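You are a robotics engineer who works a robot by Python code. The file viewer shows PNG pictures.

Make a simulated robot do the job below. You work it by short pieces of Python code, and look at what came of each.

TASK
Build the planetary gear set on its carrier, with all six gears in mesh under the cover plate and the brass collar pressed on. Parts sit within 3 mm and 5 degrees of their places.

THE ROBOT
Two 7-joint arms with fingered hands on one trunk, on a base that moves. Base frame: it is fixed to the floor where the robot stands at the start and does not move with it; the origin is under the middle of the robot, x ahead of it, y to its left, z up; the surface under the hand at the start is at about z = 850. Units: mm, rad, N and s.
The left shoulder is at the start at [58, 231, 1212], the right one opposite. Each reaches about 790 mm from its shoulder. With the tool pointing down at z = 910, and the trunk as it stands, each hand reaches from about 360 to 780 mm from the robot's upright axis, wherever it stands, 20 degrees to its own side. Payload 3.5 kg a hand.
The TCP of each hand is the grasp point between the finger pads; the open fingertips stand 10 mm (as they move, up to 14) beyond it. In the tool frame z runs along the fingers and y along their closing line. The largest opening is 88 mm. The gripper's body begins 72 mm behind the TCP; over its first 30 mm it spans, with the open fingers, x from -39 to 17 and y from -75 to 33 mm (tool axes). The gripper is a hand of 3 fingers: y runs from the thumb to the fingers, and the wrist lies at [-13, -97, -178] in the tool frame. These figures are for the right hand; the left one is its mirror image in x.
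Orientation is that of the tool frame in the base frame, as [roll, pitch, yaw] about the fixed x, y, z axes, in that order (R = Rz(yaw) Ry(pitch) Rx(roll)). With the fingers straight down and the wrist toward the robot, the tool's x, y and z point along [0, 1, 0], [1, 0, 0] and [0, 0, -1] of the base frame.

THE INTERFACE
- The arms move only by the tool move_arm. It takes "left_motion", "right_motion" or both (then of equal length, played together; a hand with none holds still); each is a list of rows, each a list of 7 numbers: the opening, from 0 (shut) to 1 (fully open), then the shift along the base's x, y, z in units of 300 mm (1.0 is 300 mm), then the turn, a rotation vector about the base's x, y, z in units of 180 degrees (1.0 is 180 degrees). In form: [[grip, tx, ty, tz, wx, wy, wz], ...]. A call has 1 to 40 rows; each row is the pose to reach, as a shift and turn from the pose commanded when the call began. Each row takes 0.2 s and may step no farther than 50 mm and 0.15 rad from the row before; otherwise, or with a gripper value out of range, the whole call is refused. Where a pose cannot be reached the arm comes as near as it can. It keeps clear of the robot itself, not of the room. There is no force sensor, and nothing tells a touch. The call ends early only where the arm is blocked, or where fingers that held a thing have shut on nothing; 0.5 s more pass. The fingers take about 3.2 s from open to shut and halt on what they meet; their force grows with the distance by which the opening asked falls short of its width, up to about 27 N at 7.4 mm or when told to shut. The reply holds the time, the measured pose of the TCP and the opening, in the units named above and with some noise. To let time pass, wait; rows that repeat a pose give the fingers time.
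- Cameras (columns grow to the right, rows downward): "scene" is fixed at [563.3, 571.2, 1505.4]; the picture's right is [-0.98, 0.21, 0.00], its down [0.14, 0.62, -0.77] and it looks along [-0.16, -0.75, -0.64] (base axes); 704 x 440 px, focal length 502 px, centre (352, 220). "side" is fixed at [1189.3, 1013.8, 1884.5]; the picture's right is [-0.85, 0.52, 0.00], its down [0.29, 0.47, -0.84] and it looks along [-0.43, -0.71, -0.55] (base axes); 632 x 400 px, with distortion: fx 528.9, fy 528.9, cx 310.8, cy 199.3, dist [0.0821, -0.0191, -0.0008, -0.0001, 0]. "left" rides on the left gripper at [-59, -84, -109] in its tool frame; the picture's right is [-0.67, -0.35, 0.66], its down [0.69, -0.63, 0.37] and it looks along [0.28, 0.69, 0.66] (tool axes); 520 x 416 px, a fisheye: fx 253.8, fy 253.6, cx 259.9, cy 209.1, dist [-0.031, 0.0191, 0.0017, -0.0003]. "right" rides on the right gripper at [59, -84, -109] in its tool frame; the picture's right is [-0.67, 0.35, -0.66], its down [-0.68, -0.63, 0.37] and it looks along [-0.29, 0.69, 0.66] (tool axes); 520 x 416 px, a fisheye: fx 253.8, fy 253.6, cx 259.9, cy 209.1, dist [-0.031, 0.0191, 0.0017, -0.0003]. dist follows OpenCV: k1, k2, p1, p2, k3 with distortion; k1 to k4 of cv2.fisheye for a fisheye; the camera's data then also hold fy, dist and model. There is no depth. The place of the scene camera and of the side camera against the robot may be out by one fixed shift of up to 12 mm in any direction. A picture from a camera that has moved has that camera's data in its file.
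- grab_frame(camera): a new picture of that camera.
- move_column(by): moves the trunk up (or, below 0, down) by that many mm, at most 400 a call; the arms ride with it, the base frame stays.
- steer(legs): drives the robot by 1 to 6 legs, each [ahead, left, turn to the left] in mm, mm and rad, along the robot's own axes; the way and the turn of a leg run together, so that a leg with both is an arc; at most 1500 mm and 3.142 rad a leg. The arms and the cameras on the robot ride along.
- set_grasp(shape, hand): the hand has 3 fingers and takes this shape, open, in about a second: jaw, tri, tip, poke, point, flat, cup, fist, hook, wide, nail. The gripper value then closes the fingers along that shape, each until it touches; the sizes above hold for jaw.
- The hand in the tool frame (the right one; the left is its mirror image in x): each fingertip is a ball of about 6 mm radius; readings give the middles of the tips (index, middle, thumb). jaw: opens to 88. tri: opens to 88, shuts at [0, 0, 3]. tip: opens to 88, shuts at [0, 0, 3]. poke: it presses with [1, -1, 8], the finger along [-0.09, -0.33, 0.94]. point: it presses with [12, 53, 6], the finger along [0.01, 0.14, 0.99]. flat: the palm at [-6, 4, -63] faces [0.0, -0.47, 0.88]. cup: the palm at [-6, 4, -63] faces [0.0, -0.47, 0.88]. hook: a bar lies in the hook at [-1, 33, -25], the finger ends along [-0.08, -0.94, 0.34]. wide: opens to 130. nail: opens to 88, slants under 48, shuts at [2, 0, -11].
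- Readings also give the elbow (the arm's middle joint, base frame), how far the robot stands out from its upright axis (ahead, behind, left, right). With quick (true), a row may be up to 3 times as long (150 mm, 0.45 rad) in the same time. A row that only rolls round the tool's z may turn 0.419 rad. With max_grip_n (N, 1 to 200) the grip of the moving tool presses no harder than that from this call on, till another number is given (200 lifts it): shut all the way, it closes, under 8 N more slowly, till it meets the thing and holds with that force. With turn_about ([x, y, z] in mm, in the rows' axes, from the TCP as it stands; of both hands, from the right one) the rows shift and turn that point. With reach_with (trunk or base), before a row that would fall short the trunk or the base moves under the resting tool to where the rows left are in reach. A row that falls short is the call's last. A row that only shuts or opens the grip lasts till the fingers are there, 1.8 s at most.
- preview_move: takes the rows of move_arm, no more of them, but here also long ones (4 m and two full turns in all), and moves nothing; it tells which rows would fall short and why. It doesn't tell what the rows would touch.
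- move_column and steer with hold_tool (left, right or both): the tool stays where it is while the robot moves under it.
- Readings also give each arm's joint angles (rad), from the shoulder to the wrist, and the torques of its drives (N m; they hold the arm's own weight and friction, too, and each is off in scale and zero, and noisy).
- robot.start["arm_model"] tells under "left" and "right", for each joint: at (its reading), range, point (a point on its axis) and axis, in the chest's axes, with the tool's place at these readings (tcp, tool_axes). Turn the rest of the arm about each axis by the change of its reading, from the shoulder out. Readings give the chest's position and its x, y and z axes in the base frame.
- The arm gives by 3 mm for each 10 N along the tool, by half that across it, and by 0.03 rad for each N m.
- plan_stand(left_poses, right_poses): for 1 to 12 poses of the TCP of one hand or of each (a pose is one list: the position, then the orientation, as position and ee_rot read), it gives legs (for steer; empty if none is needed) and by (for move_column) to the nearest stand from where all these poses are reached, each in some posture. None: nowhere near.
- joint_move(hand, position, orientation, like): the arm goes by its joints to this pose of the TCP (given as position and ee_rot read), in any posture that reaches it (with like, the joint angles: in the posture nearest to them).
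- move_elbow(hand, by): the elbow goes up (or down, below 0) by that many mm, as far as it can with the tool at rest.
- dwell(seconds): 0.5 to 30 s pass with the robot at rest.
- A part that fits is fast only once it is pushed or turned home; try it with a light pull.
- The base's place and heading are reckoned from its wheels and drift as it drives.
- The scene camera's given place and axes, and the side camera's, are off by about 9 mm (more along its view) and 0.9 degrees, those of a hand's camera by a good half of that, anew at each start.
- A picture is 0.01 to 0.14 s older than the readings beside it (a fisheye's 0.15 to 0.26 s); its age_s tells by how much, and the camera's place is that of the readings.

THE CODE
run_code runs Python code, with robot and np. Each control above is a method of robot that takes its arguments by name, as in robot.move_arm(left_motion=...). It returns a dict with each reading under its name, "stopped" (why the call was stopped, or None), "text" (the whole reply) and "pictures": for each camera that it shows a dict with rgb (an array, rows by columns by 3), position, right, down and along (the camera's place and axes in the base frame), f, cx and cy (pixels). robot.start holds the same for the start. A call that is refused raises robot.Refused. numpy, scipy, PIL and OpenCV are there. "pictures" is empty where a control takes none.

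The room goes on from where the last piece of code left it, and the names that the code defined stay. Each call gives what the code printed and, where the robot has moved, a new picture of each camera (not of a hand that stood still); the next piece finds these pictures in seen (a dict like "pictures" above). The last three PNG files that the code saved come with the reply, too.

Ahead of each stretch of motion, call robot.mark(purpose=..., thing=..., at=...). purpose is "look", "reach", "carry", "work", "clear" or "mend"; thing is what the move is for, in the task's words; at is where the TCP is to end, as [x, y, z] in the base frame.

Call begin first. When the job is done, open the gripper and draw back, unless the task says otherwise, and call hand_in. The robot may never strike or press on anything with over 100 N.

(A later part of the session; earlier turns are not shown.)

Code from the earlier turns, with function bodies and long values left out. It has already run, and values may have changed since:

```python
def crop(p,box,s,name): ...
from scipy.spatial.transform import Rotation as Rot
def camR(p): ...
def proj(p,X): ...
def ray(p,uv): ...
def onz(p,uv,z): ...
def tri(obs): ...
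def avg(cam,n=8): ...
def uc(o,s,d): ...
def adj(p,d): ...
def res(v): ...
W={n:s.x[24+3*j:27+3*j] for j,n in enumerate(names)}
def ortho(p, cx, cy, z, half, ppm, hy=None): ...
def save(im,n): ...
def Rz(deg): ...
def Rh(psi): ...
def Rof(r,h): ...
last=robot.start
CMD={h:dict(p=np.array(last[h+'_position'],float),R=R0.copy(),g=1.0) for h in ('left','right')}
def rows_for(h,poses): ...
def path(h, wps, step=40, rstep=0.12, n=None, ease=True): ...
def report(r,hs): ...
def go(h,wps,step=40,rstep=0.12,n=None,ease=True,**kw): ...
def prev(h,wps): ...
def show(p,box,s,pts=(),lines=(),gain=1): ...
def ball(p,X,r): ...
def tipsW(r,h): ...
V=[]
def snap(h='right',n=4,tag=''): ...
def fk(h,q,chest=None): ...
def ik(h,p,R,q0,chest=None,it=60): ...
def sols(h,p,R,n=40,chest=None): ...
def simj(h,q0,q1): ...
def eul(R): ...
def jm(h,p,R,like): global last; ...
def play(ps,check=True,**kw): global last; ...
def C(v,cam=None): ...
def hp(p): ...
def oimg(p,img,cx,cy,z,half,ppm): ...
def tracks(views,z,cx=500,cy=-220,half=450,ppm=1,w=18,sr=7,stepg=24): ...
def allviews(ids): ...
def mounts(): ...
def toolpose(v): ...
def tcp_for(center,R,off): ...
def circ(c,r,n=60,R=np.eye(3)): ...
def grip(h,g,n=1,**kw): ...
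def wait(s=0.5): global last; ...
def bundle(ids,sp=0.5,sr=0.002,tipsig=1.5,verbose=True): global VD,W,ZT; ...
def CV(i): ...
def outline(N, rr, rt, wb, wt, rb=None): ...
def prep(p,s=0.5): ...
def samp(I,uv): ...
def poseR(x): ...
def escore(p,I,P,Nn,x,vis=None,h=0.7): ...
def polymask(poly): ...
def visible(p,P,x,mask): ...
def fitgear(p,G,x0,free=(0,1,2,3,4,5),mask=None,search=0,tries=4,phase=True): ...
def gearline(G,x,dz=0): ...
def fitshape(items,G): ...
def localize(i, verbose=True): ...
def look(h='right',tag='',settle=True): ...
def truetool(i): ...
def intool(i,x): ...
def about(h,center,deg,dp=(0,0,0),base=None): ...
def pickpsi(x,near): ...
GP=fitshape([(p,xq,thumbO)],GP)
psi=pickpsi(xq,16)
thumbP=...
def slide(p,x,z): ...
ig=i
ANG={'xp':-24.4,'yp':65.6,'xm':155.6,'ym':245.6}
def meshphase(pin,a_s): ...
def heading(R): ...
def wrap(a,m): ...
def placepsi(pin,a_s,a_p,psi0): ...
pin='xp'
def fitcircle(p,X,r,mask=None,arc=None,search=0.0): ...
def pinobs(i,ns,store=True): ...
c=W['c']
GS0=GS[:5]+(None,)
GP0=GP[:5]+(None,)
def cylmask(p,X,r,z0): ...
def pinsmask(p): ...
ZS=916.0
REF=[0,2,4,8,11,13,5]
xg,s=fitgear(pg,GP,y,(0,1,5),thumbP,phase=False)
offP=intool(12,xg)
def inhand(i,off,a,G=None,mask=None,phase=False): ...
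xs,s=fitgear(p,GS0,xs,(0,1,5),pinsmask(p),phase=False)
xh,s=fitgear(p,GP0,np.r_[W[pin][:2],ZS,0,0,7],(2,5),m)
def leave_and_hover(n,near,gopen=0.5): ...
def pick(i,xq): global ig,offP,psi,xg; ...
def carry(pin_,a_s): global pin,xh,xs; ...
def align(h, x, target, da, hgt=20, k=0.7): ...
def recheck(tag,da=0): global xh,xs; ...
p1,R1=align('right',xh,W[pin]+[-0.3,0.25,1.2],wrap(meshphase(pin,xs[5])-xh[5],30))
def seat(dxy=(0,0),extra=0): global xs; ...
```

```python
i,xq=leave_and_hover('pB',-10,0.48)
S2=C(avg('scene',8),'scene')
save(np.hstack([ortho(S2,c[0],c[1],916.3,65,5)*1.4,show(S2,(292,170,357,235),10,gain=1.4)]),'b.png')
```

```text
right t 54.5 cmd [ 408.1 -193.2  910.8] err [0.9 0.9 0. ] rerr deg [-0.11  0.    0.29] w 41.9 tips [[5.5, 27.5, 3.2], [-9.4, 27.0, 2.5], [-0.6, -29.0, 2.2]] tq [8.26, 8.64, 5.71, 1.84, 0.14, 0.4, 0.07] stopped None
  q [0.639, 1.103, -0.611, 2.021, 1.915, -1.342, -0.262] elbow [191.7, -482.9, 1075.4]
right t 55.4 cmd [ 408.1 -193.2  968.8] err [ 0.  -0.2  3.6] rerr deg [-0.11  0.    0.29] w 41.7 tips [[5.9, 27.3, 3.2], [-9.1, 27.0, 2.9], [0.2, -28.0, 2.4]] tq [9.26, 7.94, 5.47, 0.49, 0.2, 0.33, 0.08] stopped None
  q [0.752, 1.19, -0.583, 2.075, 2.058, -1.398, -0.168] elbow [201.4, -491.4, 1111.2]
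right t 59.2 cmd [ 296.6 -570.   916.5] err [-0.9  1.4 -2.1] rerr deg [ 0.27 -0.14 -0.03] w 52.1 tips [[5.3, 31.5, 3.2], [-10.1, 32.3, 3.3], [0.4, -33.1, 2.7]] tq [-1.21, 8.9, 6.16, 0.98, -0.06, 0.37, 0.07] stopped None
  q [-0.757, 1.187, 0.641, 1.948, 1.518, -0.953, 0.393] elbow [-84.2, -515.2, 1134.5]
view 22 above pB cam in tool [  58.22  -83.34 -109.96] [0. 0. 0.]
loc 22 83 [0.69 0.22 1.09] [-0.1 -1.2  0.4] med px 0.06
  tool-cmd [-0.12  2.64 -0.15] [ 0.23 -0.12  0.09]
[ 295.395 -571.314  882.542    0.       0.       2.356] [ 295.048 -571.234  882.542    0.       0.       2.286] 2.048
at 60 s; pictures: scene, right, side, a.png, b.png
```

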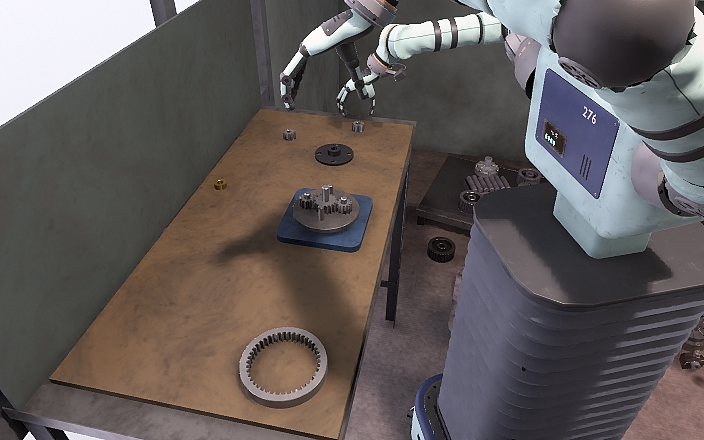

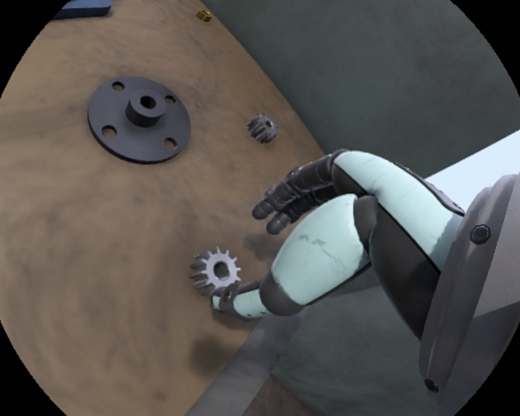

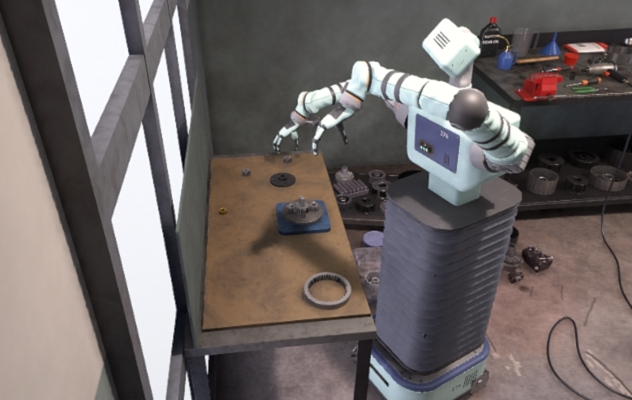

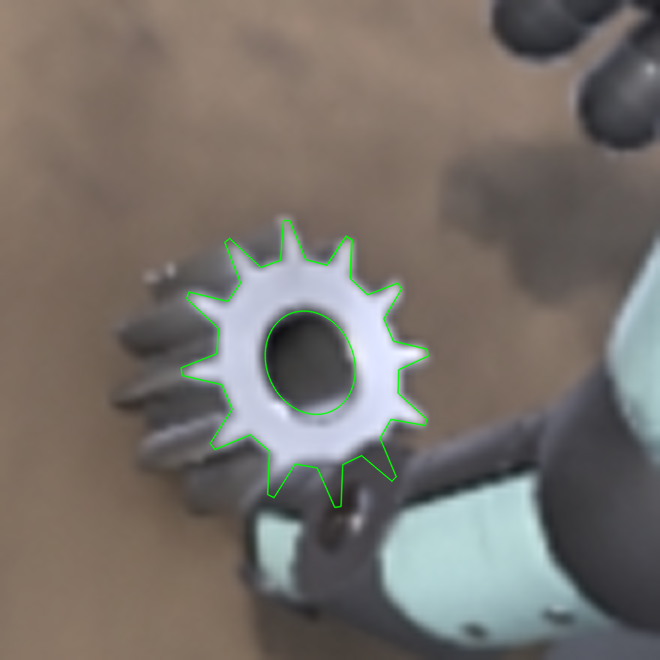

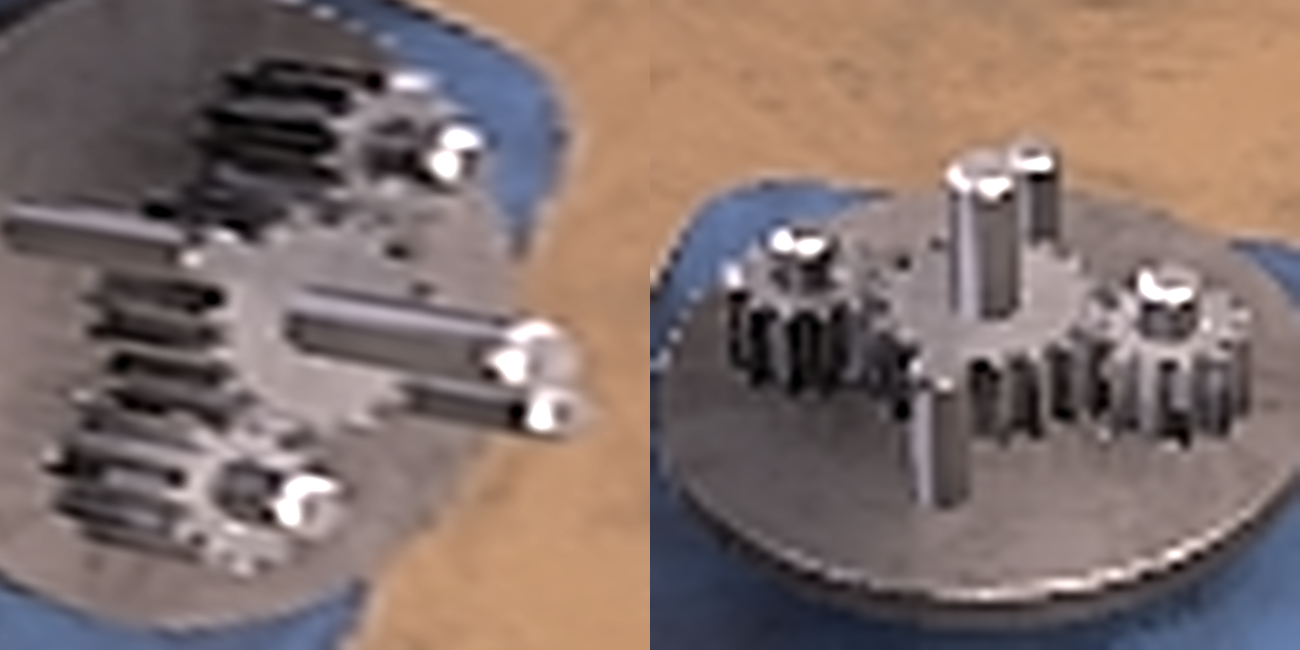

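```python
ESET=np.array([1.0,-0.7,0.7])
def carry(pin_,a_s):
    global pin,xh,xs
    pin=pin_; psi2=placepsi(pin,a_s,xg[5]+2.5,psi); print('psi2',psi2)
    t=tcp_for(W[pin]+[0,0,27],Rh(psi2),offP+[-.4,-.5,0])-ESET; p0=CMD['right']['p']; u=(t-p0)*[1,1,0]; u/=np.linalg.norm(u)
    robot.mark(purpose='carry',thing='planet gear',at=list(t-[0,0,37]))
    go('right',[(p0+[0,0,30],None,0),(p0+u*70+[0,0,92],psi+0.25*(psi2-psi),0),(t-u*45+[0,0,36],psi2,0),(t-u*2+[0,0,20],psi2,0),(t,psi2,0)],step=34)
    i,p=look(tag='over '+pin)
    xh=inhand(i,offP+[0,0,.3],xg[5]+psi2-psi); print(W[pin])
    xs,s=fitgear(p,GS0,np.r_[c[:2],916.3,0,0,a_s],(0,1,5),np.max([pinsmask(p),thumbP,cylmask(p,xh[:3],18,xh[2]-20)],0)); print('sun',xs,s,'want',meshphase(pin,xs[5]))
    save(show(p,(120,160,320,360),6,[],gearline(GP,xh)+gearline(GS0,xs)+[circ(W[n],4.5) for n in ANG]+[circ(c,5.5)],1.3),'a.png')
    save(np.hstack([show(V[k],(205,215,285,295),7,gain=1.3) for k in (ig,i)]),'b.png'); return i
REF.append(22)
pick(i,xq); i=carry('yp',6.5)
```

```text
right t 60.9 cmd [ 296.4 -571.3  878.5] err [-0.1  3.8  0.7] rerr deg [ 0.15 -0.12  0.04] w 52.1 tips [[5.3, 31.5, 3.2], [-10.1, 32.3, 3.3], [0.4, -33.1, 2.7]] tq [-1.17, 9.19, 5.94, 1.3, -0.1, 0.44, 0.09] stopped None
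  q [-0.689, 1.148, 0.518, 1.904, 1.431, -0.89, 0.356] elbow [-81.0, -511.5, 1112.5]
right t 63.0 cmd [ 296.4 -571.3  878.5] err [-0.1  3.7  0.8] rerr deg [ 0.15 -0.12  0.04] w 25.2 tips [[5.4, 14.4, 3.0], [-9.5, 17.0, 2.8], [0.5, -21.0, 2.3]] tq [-0.55, 9.7, 6.17, 1.06, -0.01, 0.48, 0.04] stopped None
  q [-0.689, 1.147, 0.518, 1.904, 1.431, -0.89, 0.358] elbow [-80.7, -510.3, 1110.3]
view 23 gripped cam in tool [  56.82  -83.19 -109.66] [0. 0. 0.]
loc 23 59 [-0.1   0.36 -0.53] [ 2.3 -0.4  1.4] med px 0.06
  tool-cmd [-0.13  3.37  0.5 ] [ 0.24 -0.1   0.19]
[ 295.115 -570.485  882.542    0.       0.      27.923] 2.139 [-2.739 -0.644 -3.516]
(array([ 298.182, -573.069,  877.99 ,   -0.313,   -3.546,   28.191]), np.float64(2.165))
psi2 -21.287324403507995
right t 67.5 cmd [ 461.7 -172.5  949.3] err [1.2 0.5 1. ] rerr deg [0.19 0.02 0.16] w 22.9 tips [[6.1, 14.1, 3.0], [-9.8, 17.5, 2.6], [0.5, -21.0, 2.3]] tq [10.15, 5.87, 5.68, 1.83, -0.52, -0.05, 0.04] stopped None
  q [0.949, 0.862, -0.864, 2.173, 1.445, -2.33, 2.405] elbow [274.5, -415.2, 1073.4]
view 24 over yp cam in tool [  60.18  -85.27 -109.68] [0. 0. 0.]
loc 24 119 [-0.29 -0.    0.16] [1.5 1.4 0.6] med px 0.05
  tool-cmd [-0.52  1.01  1.88] [0.19 0.06 0.09]
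pred [ 459.61 -173.78  954.37] 
 flat [ 459.6  -173.41  954.37    0.      0.     17.98] 2.454 
 tilt [ 459.66 -173.48  954.37   -0.67    0.14   18.02] 2.451 
 free [ 459.05 -172.66  955.47   -0.08    0.68   17.87] 2.45
[ 460.509 -175.664  926.498]
code21:28: RuntimeWarning: Mean of empty slice.
  return s.mean() if vis is None else s[vis].mean()
numpy/_core/_methods.py:144: RuntimeWarning: invalid value encountered in divide
  ret = ret.dtype.type(ret / rcount)
sun [ 445.153 -209.769  916.3      0.       0.       6.5  ] nan want 19.25
at 68 s; pictures: scene, right, side, a.png, b.png
```

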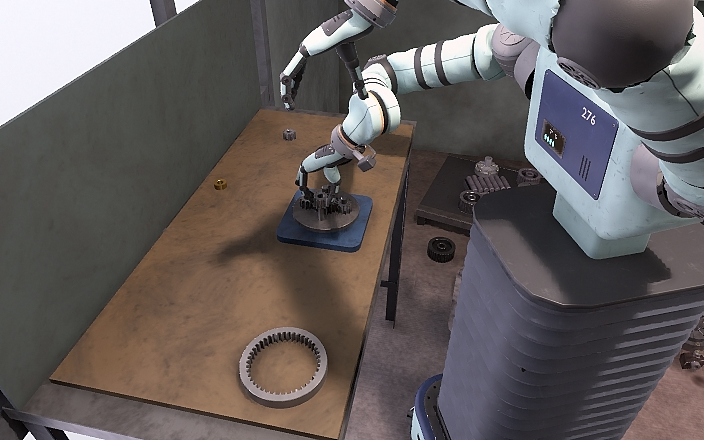

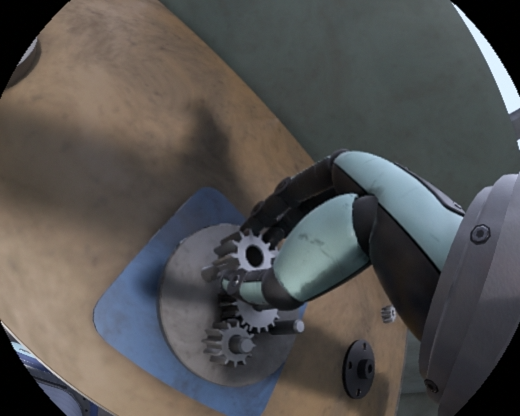

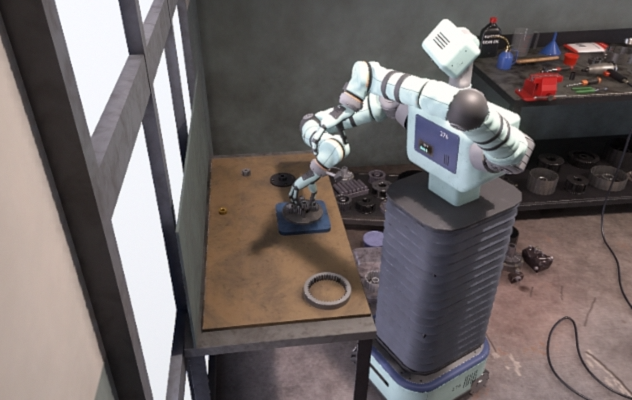

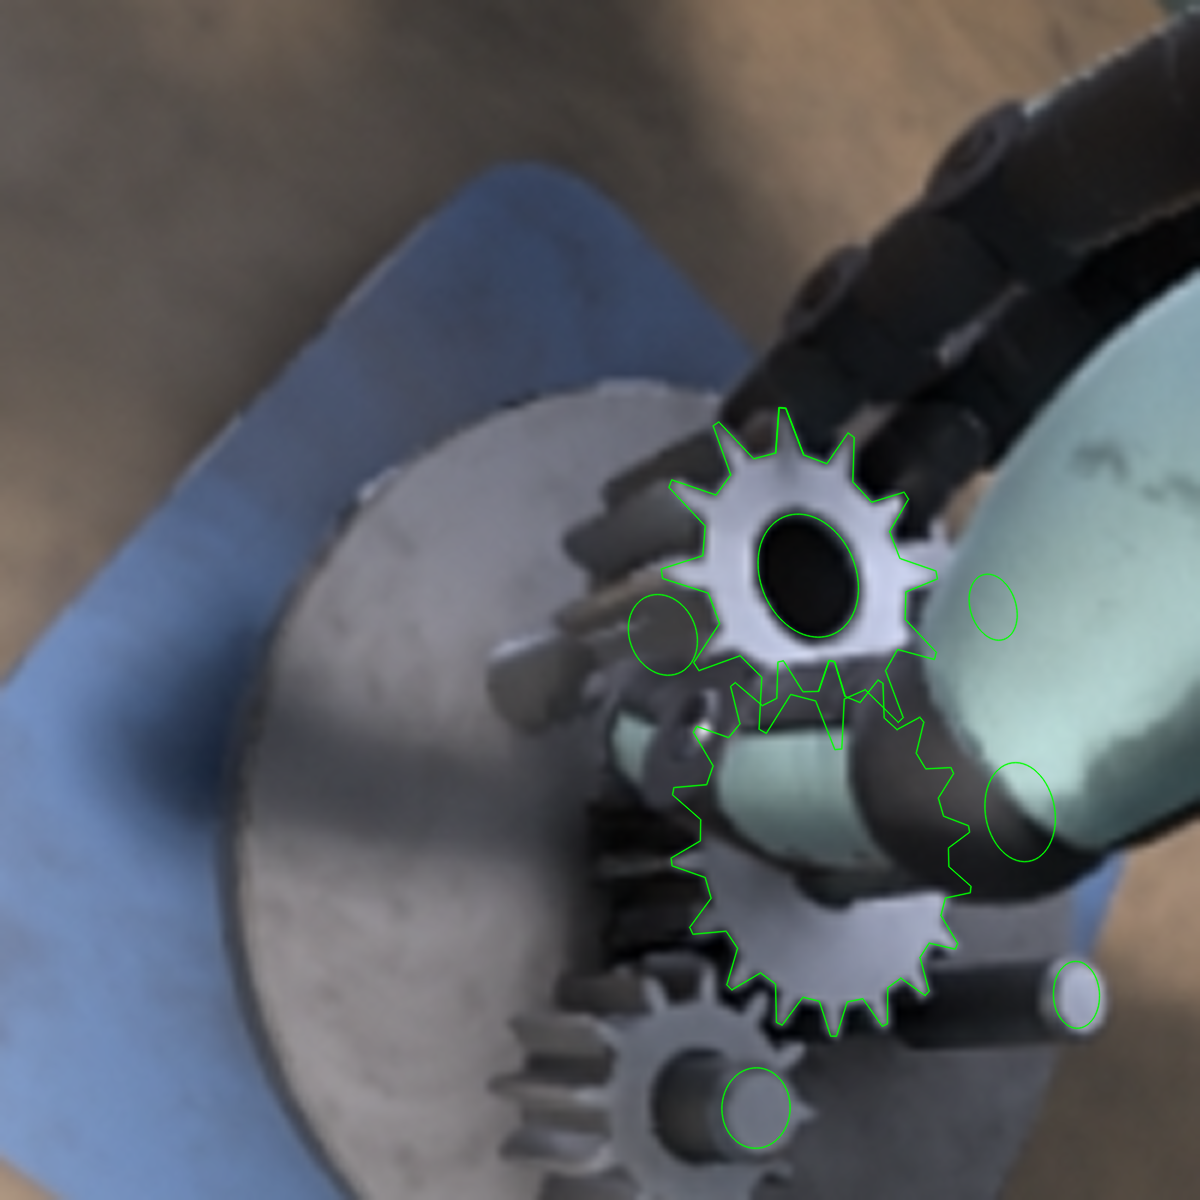

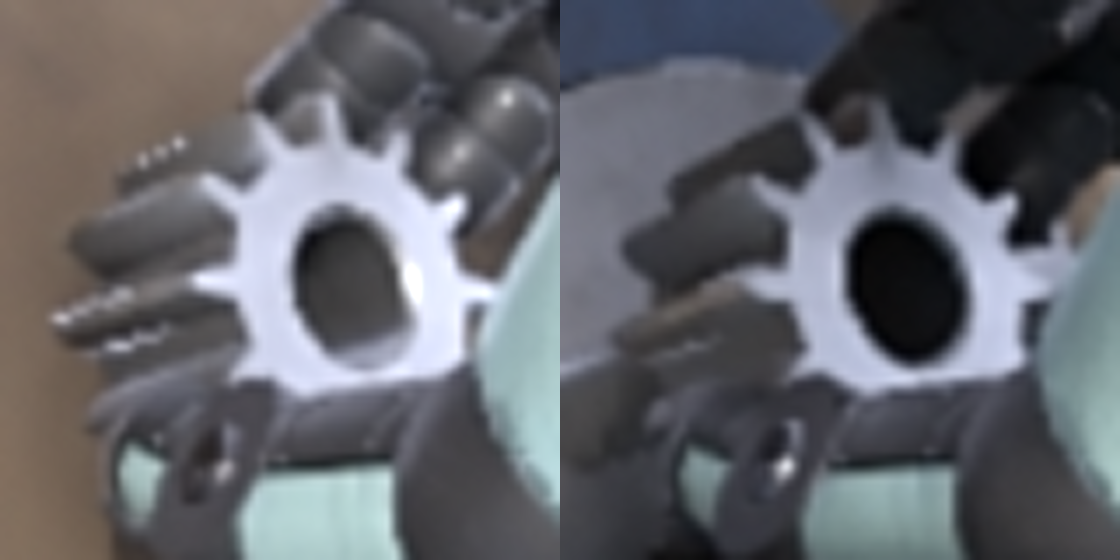

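```python
thumbP=polymask([[(218,280),(226,268),(243,267),(247,271),(258,268),(270,265),(272,253),(290,226),(330,200),(400,280),(305,306),(280,312),(245,307),(222,293)]])
xs,s=fitgear(CV(i),GS0,xs,(0,1,5),np.maximum(pinsmask(CV(i)),thumbP),phase=False); print(xs,s)
p1,R1=align('right',xh,W[pin]+[-0.2,0.4,2.2],wrap(meshphase(pin,xs[5])-xh[5],30)-1)
go('right',[(p1,R1,0)],n=2); i=recheck('near yp')
```

```text
[ 444.666 -209.97   916.3      0.       0.       6.237] 2.424
shift [ 0.68 -1.62 -5.67] da 0.6
right t 68.8 cmd [ 462.4 -174.2  943.6] err [-1.6 -0.7 -0.1] rerr deg [-0.08  0.16 -0.12] w 22.9 tips [[6.1, 14.1, 3.0], [-9.8, 17.5, 2.6], [0.5, -21.0, 2.3]] tq [10.13, 5.64, 5.58, 1.45, -0.53, -0.06, 0.02] stopped None
  q [0.927, 0.866, -0.86, 2.171, 1.407, -2.297, 2.368] elbow [272.4, -417.9, 1071.5]
view 25 near yp cam in tool [  60.31  -81.81 -109.31] [0. 0. 0.]
loc 25 111 [-1.02 -0.02  0.98] [0.3 1.  0.5] med px 0.04
  tool-cmd [-0.55  1.17  0.91] [-0.23  0.22 -0.07]
pred [ 460.24 -175.35  947.74] 
 flat [ 460.22 -175.05  947.74    0.      0.     18.46] 2.442 
 tilt [ 460.22 -175.04  947.74   -0.2    -0.13   18.39] 2.435 
 free [ 459.68 -174.34  948.72    0.38    0.22   18.51] 2.438
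pin [ 460.509 -175.664  926.498] off [-0.29  0.62 21.24]
sun [ 444.798 -209.723  916.3      0.       0.       6.398] 2.407 want 19.402532319192403
at 69 s; pictures: scene, right, side, a.png
```

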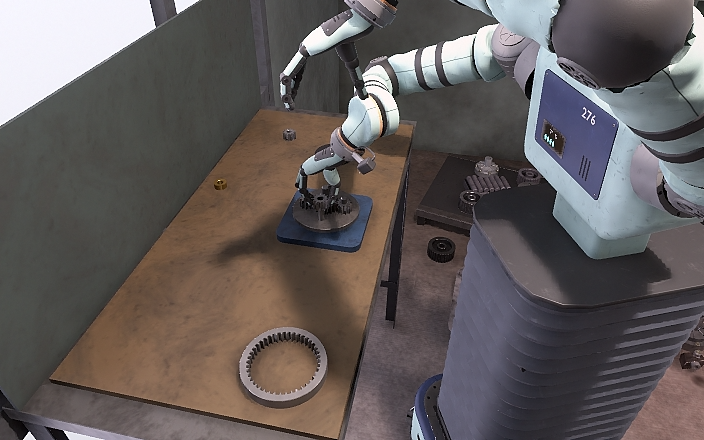

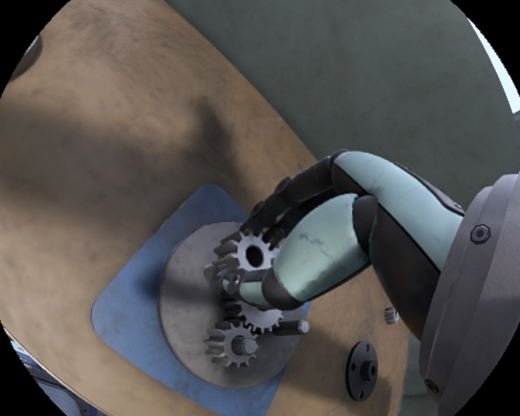

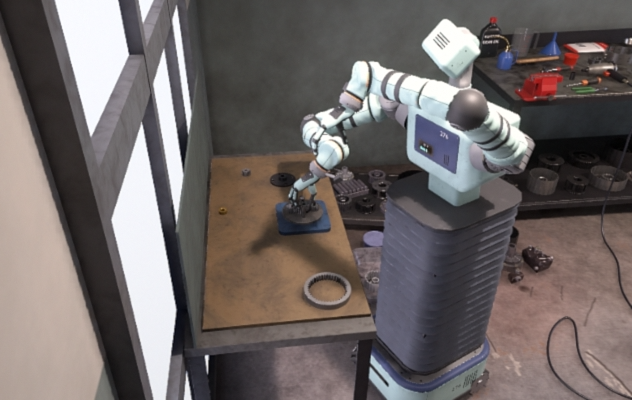

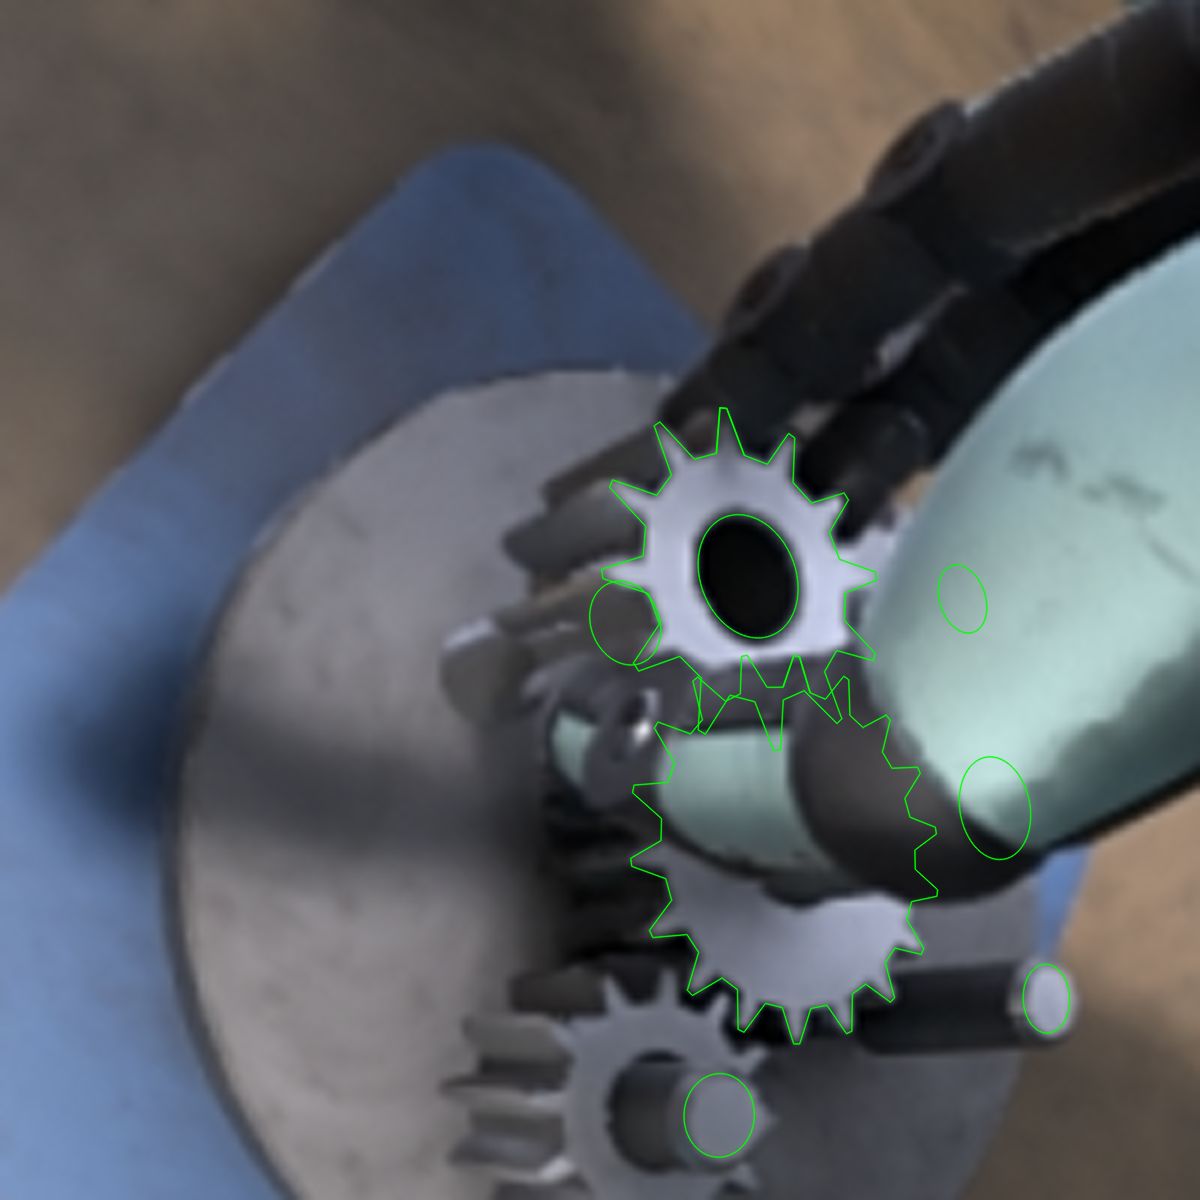

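```python
def insert(dxy):
    p1,R1=about('right',W[pin],wrap(meshphase(pin,xs[5])-xh[5]-0.5,30),(dxy[0],dxy[1],0)); dz=ZS+0.2-xh[2]
    robot.mark(purpose='carry',thing='planet gear',at=list(p1+[0,0,dz]))
    go('right',[(p1+[0,0,-1],R1,0),(p1+[0,0,-9],R1,0)],step=3.2,ease=False)
    assert last['right_position'][2]-CMD['right']['p'][2]<2.8
    go('right',[(p1+[0,0,dz],R1,0)],step=5)
    i,p=look(tag='seated '+pin); inhand(i,offP+[0,0,.3],xh[5],GP0,np.maximum(thumbP,pinsmask(p)))
    save(show(p,(130,160,330,380),5.5,[],gearline(GP0,np.r_[W[pin][:2],ZS,0,0,meshphase(pin,xs[5])])+[circ(W[n],4.5) for n in ANG]+[circ(c,5.5)],1.3),'a.png'); return i
i=insert((0.2,-0.6))
```

```text
right t 70.1 cmd [ 462.5 -174.8  934.6] err [-0.   0.9  0.2] rerr deg [ 0.32  0.08 -0.06] w 23.2 tips [[6.1, 14.1, 3.0], [-9.8, 16.1, 2.1], [0.6, -21.6, 1.6]] tq [10.43, 4.9, 5.44, 1.62, -0.45, 0.11, 0.12] stopped None
  q [0.899, 0.862, -0.857, 2.162, 1.353, -2.248, 2.321] elbow [266.1, -418.4, 1063.0]
right t 71.6 cmd [ 462.5 -174.8  912.1] err [0.6 0.3 1.1] rerr deg [ 0.32  0.08 -0.06] w 22.6 tips [[6.1, 14.1, 3.0], [-9.8, 16.1, 2.1], [0.6, -21.8, 1.9]] tq [10.01, 4.98, 5.47, 2.06, -0.5, 0.09, 0.08] stopped None
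  q [0.855, 0.846, -0.88, 2.14, 1.253, -2.183, 2.279] elbow [257.2, -418.8, 1049.8]
view 26 seated yp cam in tool [  59.03  -83.73 -109.56] [0. 0. 0.]
loc 26 79 [-0.69 -0.19  0.15] [ 0.8  1.2 -0.4] med px 0.05
  tool-cmd [-0.35  1.35  1.49] [ 0.31  0.16 -0.07]
pred [ 460.65 -175.8   916.76] 
 flat [ 460.38 -175.09  916.76    0.      0.     17.98] 1.818 
 tilt [ 460.65 -175.34  916.76   -2.18    1.44   17.9 ] 1.827 
 free [ 462.45 -177.45  913.45   -2.93   -1.     18.27] 1.834
at 72 s; pictures: scene, right, side, a.png
```

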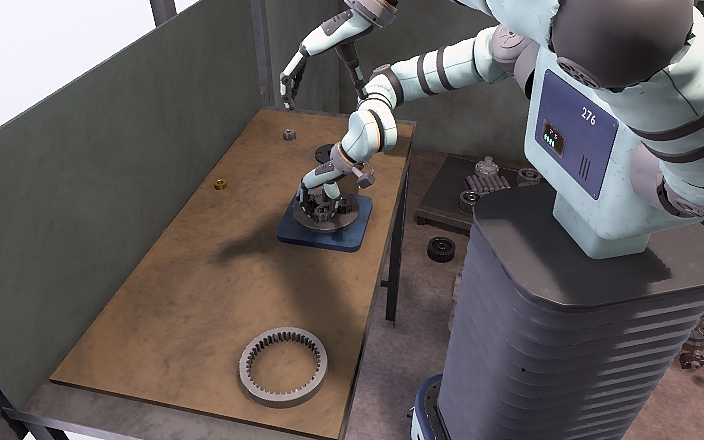

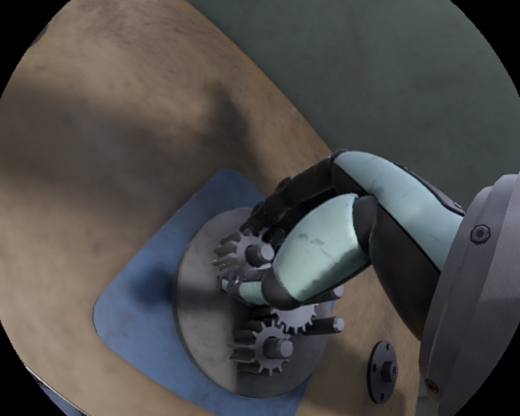

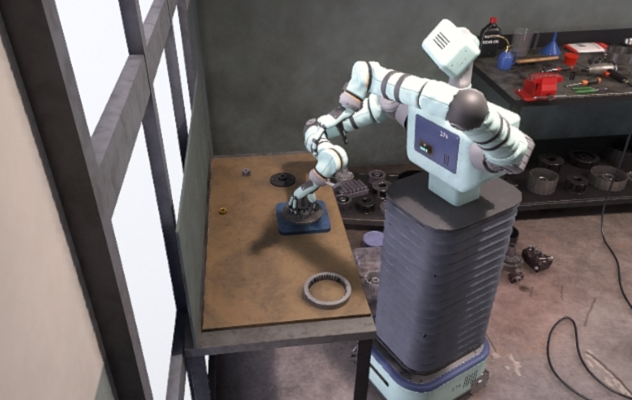

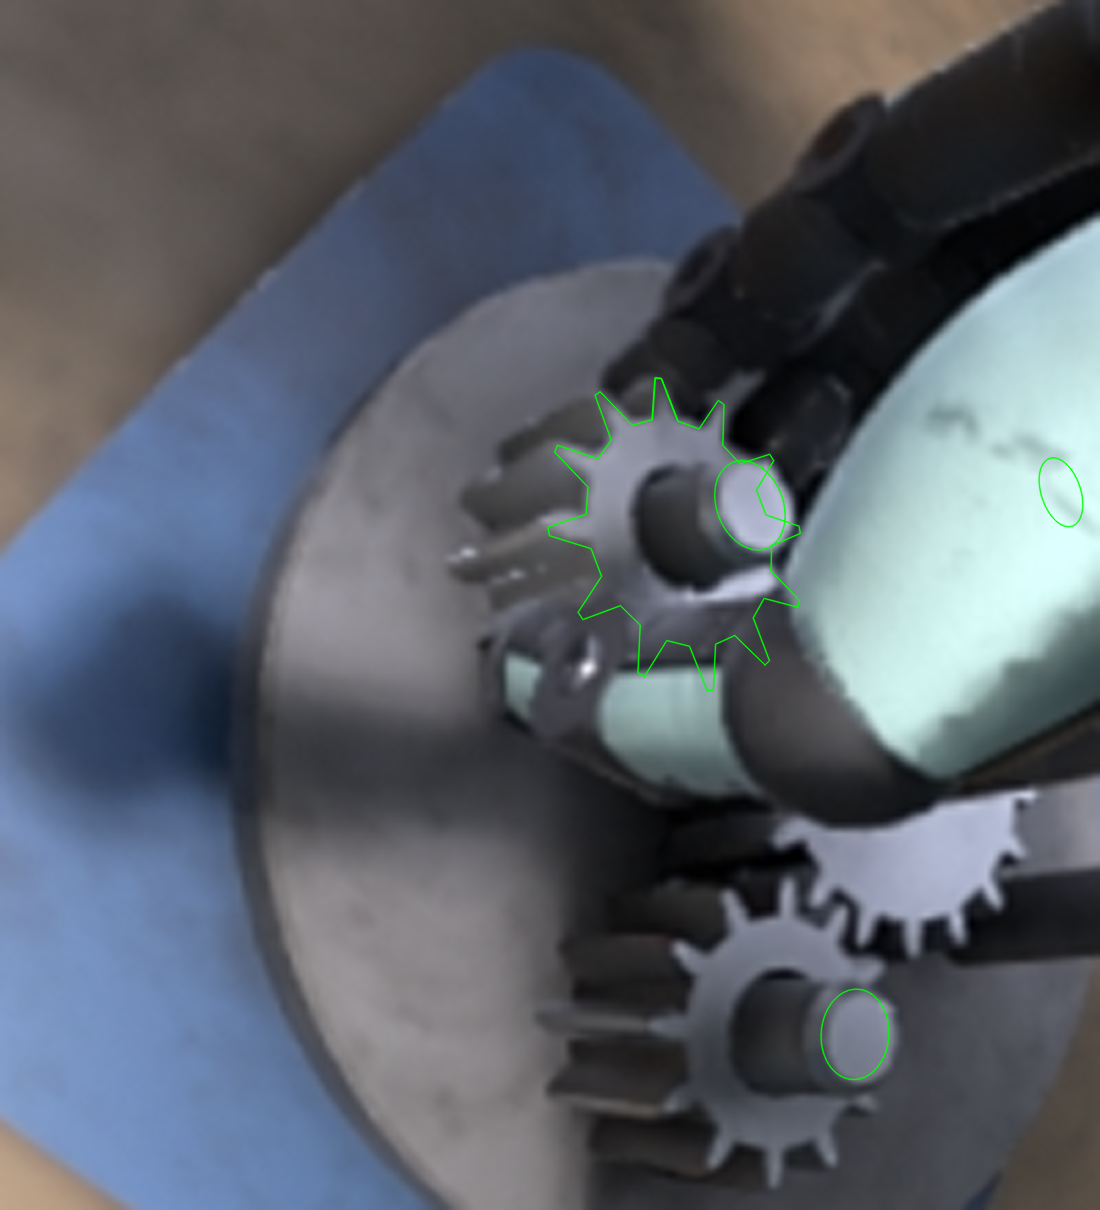

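```python
i,xq=leave_and_hover('pA',-25,0.48)
```

```text
right t 73.3 cmd [ 462.5 -174.8  912.1] err [-0.2 -0.   0.5] rerr deg [ 0.32  0.08 -0.06] w 41.9 tips [[6.0, 26.9, 4.6], [-9.1, 26.7, 2.4], [0.1, -29.1, 2.9]] tq [9.84, 5.72, 5.23, 1.9, -0.39, -0.04, 0.05] stopped None
  q [0.853, 0.845, -0.88, 2.138, 1.25, -2.18, 2.276] elbow [256.8, -418.6, 1049.5]
right t 74.3 cmd [ 462.5 -174.8  970.1] err [1.4 0.7 0.2] rerr deg [ 0.28 -0.03 -0.06] w 42.1 tips [[6.0, 26.9, 4.6], [-9.1, 26.7, 2.4], [-0.8, -28.0, 2.7]] tq [10.38, 5.45, 5.22, 0.86, -0.37, -0.04, 0.03] stopped None
  q [0.983, 0.894, -0.831, 2.187, 1.511, -2.33, 2.389] elbow [273.4, -417.3, 1086.3]
right t 76.9 cmd [ 479.2 -563.   916.6] err [-0.8  0.4  0.2] rerr deg [0.07 0.2  0.27] w 53.5 tips [[5.8, 32.4, 3.8], [-10.1, 32.0, 4.6], [0.2, -32.6, 2.7]] tq [6.06, 13.43, 5.96, 0.81, -0.29, 0.17, 0.07] stopped None
  q [0.253, 1.381, -0.223, 1.604, 1.23, -1.237, 1.239] elbow [104.0, -532.7, 1123.6]
view 27 above pA cam in tool [  58.62  -81.77 -108.98] [0. 0. 0.]
loc 27 41 [-1.22  1.29  0.21] [2.7 2.8 1.3] med px 0.1
  tool-cmd [-0.45  2.3  -0.25] [0.16 0.36 0.32]
[ 477.531 -563.634  882.592    0.       0.       7.765] [ 477.942 -563.487  882.592    0.       0.       9.407] 2.035
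at 77 s; pictures: scene, right, side, a.png
```

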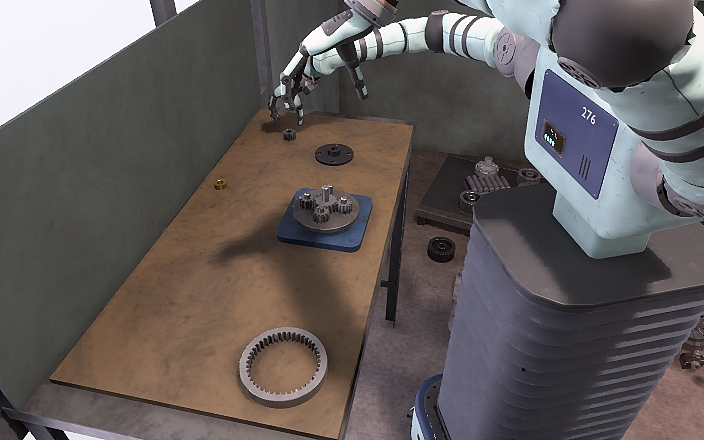

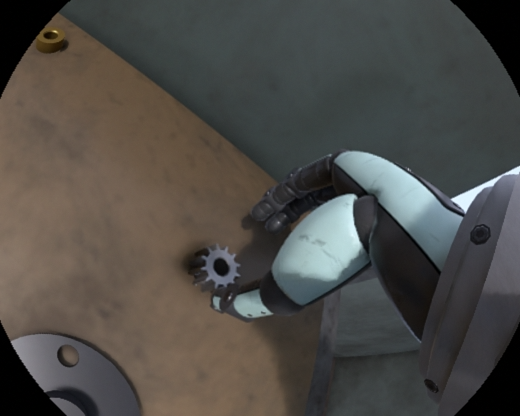

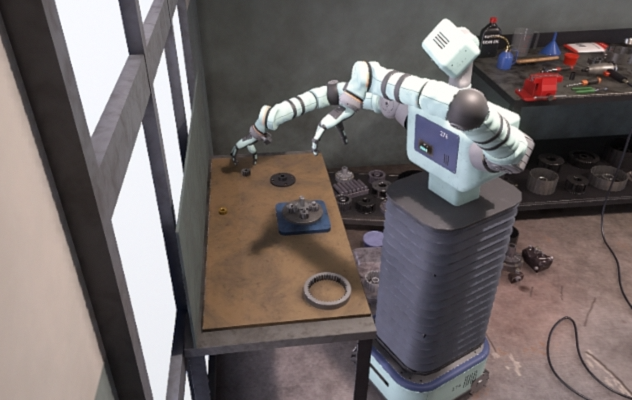

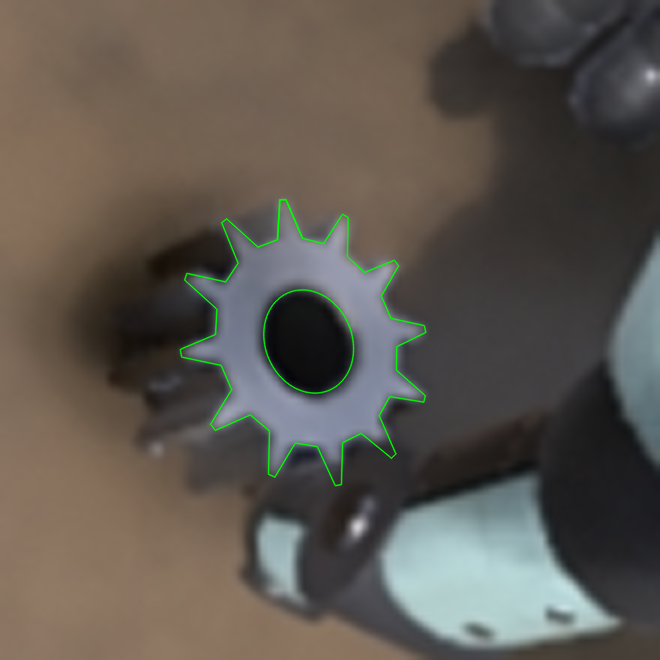

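```python
ESET=np.array([-0.3,1.0,1.0])
pick(i,xq); i=carry('ym',6.4)
```

```text
right t 78.5 cmd [ 479.8 -563.9  878.6] err [ 0.9  0.1 -0.5] rerr deg [ 0.03 -0.06  0.  ] w 53.5 tips [[5.8, 32.4, 3.8], [-10.1, 32.0, 4.6], [0.2, -32.6, 2.7]] tq [6.48, 13.62, 6.13, 1.1, -0.28, 0.24, 0.1] stopped None
  q [0.244, 1.306, -0.255, 1.55, 1.14, -1.148, 1.183] elbow [105.2, -524.7, 1099.3]
right t 80.4 cmd [ 479.8 -563.9  878.6] err [ 0.7  0.  -0.4] rerr deg [ 0.03 -0.06  0.  ] w 24.2 tips [[5.3, 15.1, 3.1], [-9.7, 17.0, 4.4], [-0.3, -21.1, 2.0]] tq [7.0, 13.49, 6.25, 0.92, -0.22, 0.27, 0.07] stopped None
  q [0.243, 1.306, -0.255, 1.552, 1.138, -1.148, 1.185] elbow [104.3, -525.7, 1101.8]
view 28 gripped cam in tool [  59.86  -84.03 -109.29] [0. 0. 0.]
loc 28 32 [-0.8   0.27  0.75] [ 0.5  1.9 -0.8] med px 0.11
  tool-cmd [0.27 2.65 0.17] [ 0.15 -0.03 -0.  ]
[ 477.748 -562.787  882.592    0.       0.       3.872] 2.026 [-2.541 -1.143 -3.834]
(array([ 477.189, -561.583,  884.018,    0.602,   -0.908,    4.087]), np.float64(2.039))
psi2 -19.96427941504637
right t 83.9 cmd [ 432.6 -242.7  948.7] err [-0.9  1.6 -1.1] rerr deg [-0.04  0.23 -0.25] w 22.9 tips [[3.4, 14.6, 2.9], [-9.6, 16.4, 2.8], [-0.3, -21.1, 2.0]] tq [9.0, 7.07, 5.12, 1.22, -0.52, -0.08, 0.02] stopped None
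  q [0.742, 1.096, -0.712, 2.325, 1.361, -2.129, 2.203] elbow [210.0, -474.5, 1082.7]
view 29 over ym cam in tool [  57.48  -83.02 -109.62] [0. 0. 0.]
loc 29 80 [-0.64 -0.04  1.68] [0.9 1.1 1.4] med px 0.04
  tool-cmd [-1.02  1.75  0.9 ] [ 0.17  0.27 -0.14]
pred [ 429.69 -242.92  953.12] 
 flat [ 429.88 -243.81  953.12    0.      0.     16.54] 2.338 
 tilt [ 429.84 -243.78  953.12   -0.2    -1.16   16.73] 2.348 
 free [ 428.99 -242.72  954.66    0.42   -0.55   16.81] 2.35
[ 429.794 -243.873  926.517]
sun [ 444.627 -210.04   916.3      0.       0.       6.572] 2.216 want 19.14154959916391
at 84 s; pictures: scene, right, side, a.png, b.png
```

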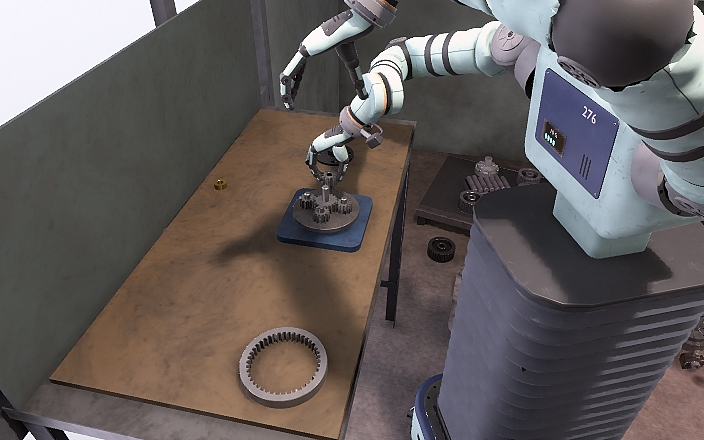

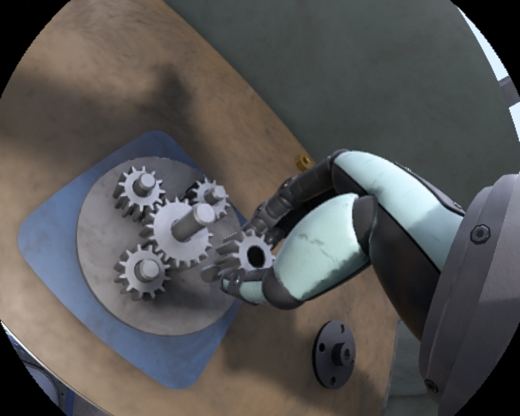

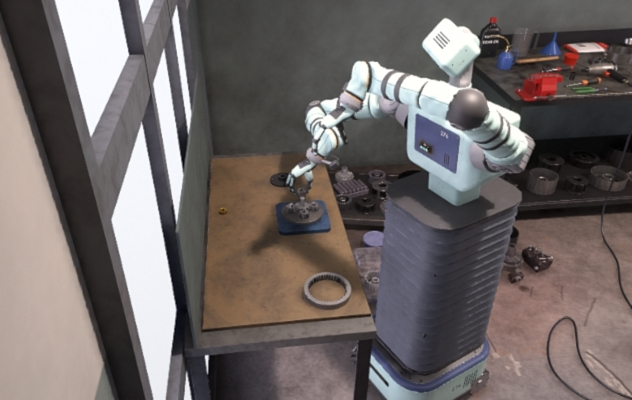

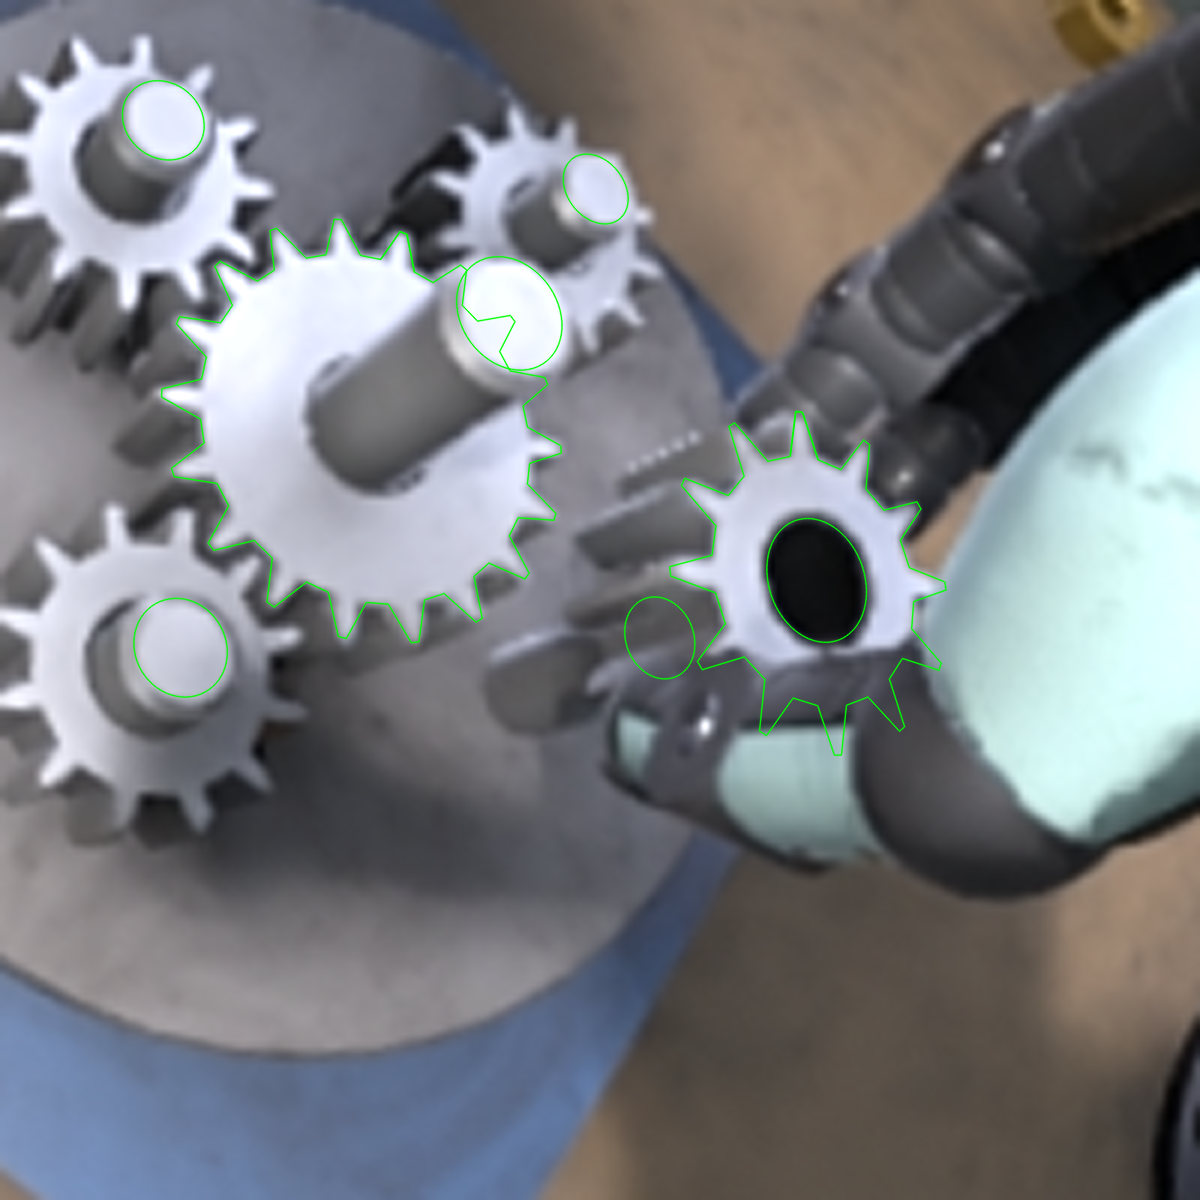

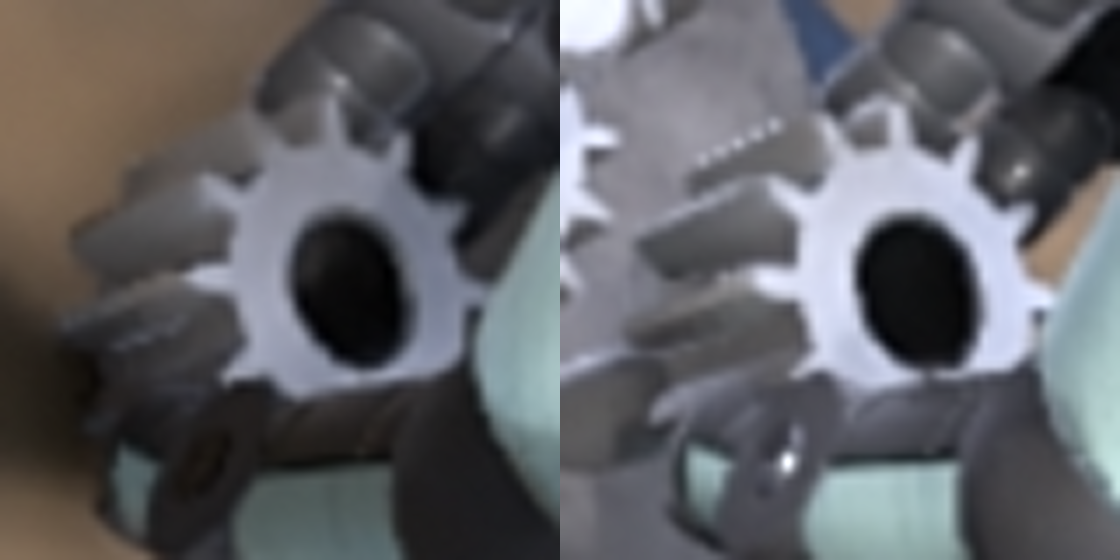

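```python
p1,R1=about('right',W[pin],1.0,(-0.3,-0.3,0)); dz=ZS+0.2-xh[2]
robot.mark(purpose='carry',thing='planet gear',at=list(p1+[0,0,dz]))
go('right',[(p1+[0,0,-4],R1,0),(p1+[0,0,-14],R1,0)],step=3.6,ease=False)
assert last['right_position'][2]-CMD['right']['p'][2]<2.8
go('right',[(p1+[0,0,dz],R1,0)],step=5)
i,p=look(tag='seated '+pin); inhand(i,offP+[0,0,.3],xh[5],GP0,np.maximum(thumbP,pinsmask(p)))
m=np.maximum(thumbP,pinsmask(p)); L=[]; PH={}
for n in ('xp','yp','xm','ym'):
    PH[n],s=fitgear(p,GP0,np.r_[W[n][:2],916.3,0,0,0],(0,1,5),m); print(n,PH[n],s,(PH[n][:2]-W[n][:2]).round(2),meshphase(n,6.5)); L+=gearline(GP0,PH[n])
xs,s=fitgear(p,GS0,xs,(0,1,5),m); print(xs,s)
save(show(p,(90,120,310,340),5.5,[],L+gearline(GS0,xs),1.1),'a.png')
```

```text
right t 85.6 cmd [ 432.3 -242.9  934.7] err [-1.   0.   1.3] rerr deg [ 0.25  0.37 -0.22] w 22.9 tips [[3.4, 14.6, 2.9], [-9.6, 16.4, 2.8], [-0.1, -20.9, 2.7]] tq [8.46, 8.43, 5.53, 0.97, -0.82, -0.41, 0.07] stopped None
  q [0.705, 1.087, -0.716, 2.311, 1.293, -2.07, 2.143] elbow [206.6, -474.6, 1080.2]
right t 87.0 cmd [ 432.3 -242.9  911.8] err [-1.4 -0.4  1.2] rerr deg [ 0.14  0.41 -0.22] w 21.1 tips [[5.0, 14.4, 3.2], [-8.4, 16.9, 3.1], [-1.0, -20.9, 2.5]] tq [8.16, 7.61, 5.52, 1.72, -0.52, -0.14, 0.09] stopped None
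  q [0.66, 1.059, -0.742, 2.283, 1.19, -2.016, 2.108] elbow [200.9, -472.4, 1063.4]
view 30 seated ym cam in tool [  60.14  -82.7  -108.72] [0. 0. 0.]
loc 30 64 [-0.84  0.04  0.62] [0.5 0.1 1.7] med px 0.05
  tool-cmd [-0.65  1.65  1.43] [ 0.2   0.26 -0.15]
pred [ 429.78 -243.31  916.73] 
 flat [ 429.35 -243.78  916.73    0.      0.     18.15] 1.906 
 tilt [ 429.56 -243.98  916.73   -1.69    1.15   18.04] 1.916 
 free [ 432.2  -247.01  912.14   -2.87   -1.52   18.5 ] 1.927
xp [ 478.736 -224.908  916.3      0.       0.       4.845] 2.12 [-0.52  0.22] 4.25
yp [ 460.003 -175.573  916.3      0.       0.      18.246] 2.504 [-0.51  0.09] 19.25
xm [ 410.863 -194.402  916.3      0.       0.       2.742] 2.103 [-0.19  0.01] 4.25
ym [ 429.608 -244.06   916.3      0.       0.      18.198] 1.912 [-0.19 -0.19] 19.25
[ 444.666 -209.897  916.3      0.       0.       6.906] 2.091
at 88 s; pictures: scene, right, side, a.png
```

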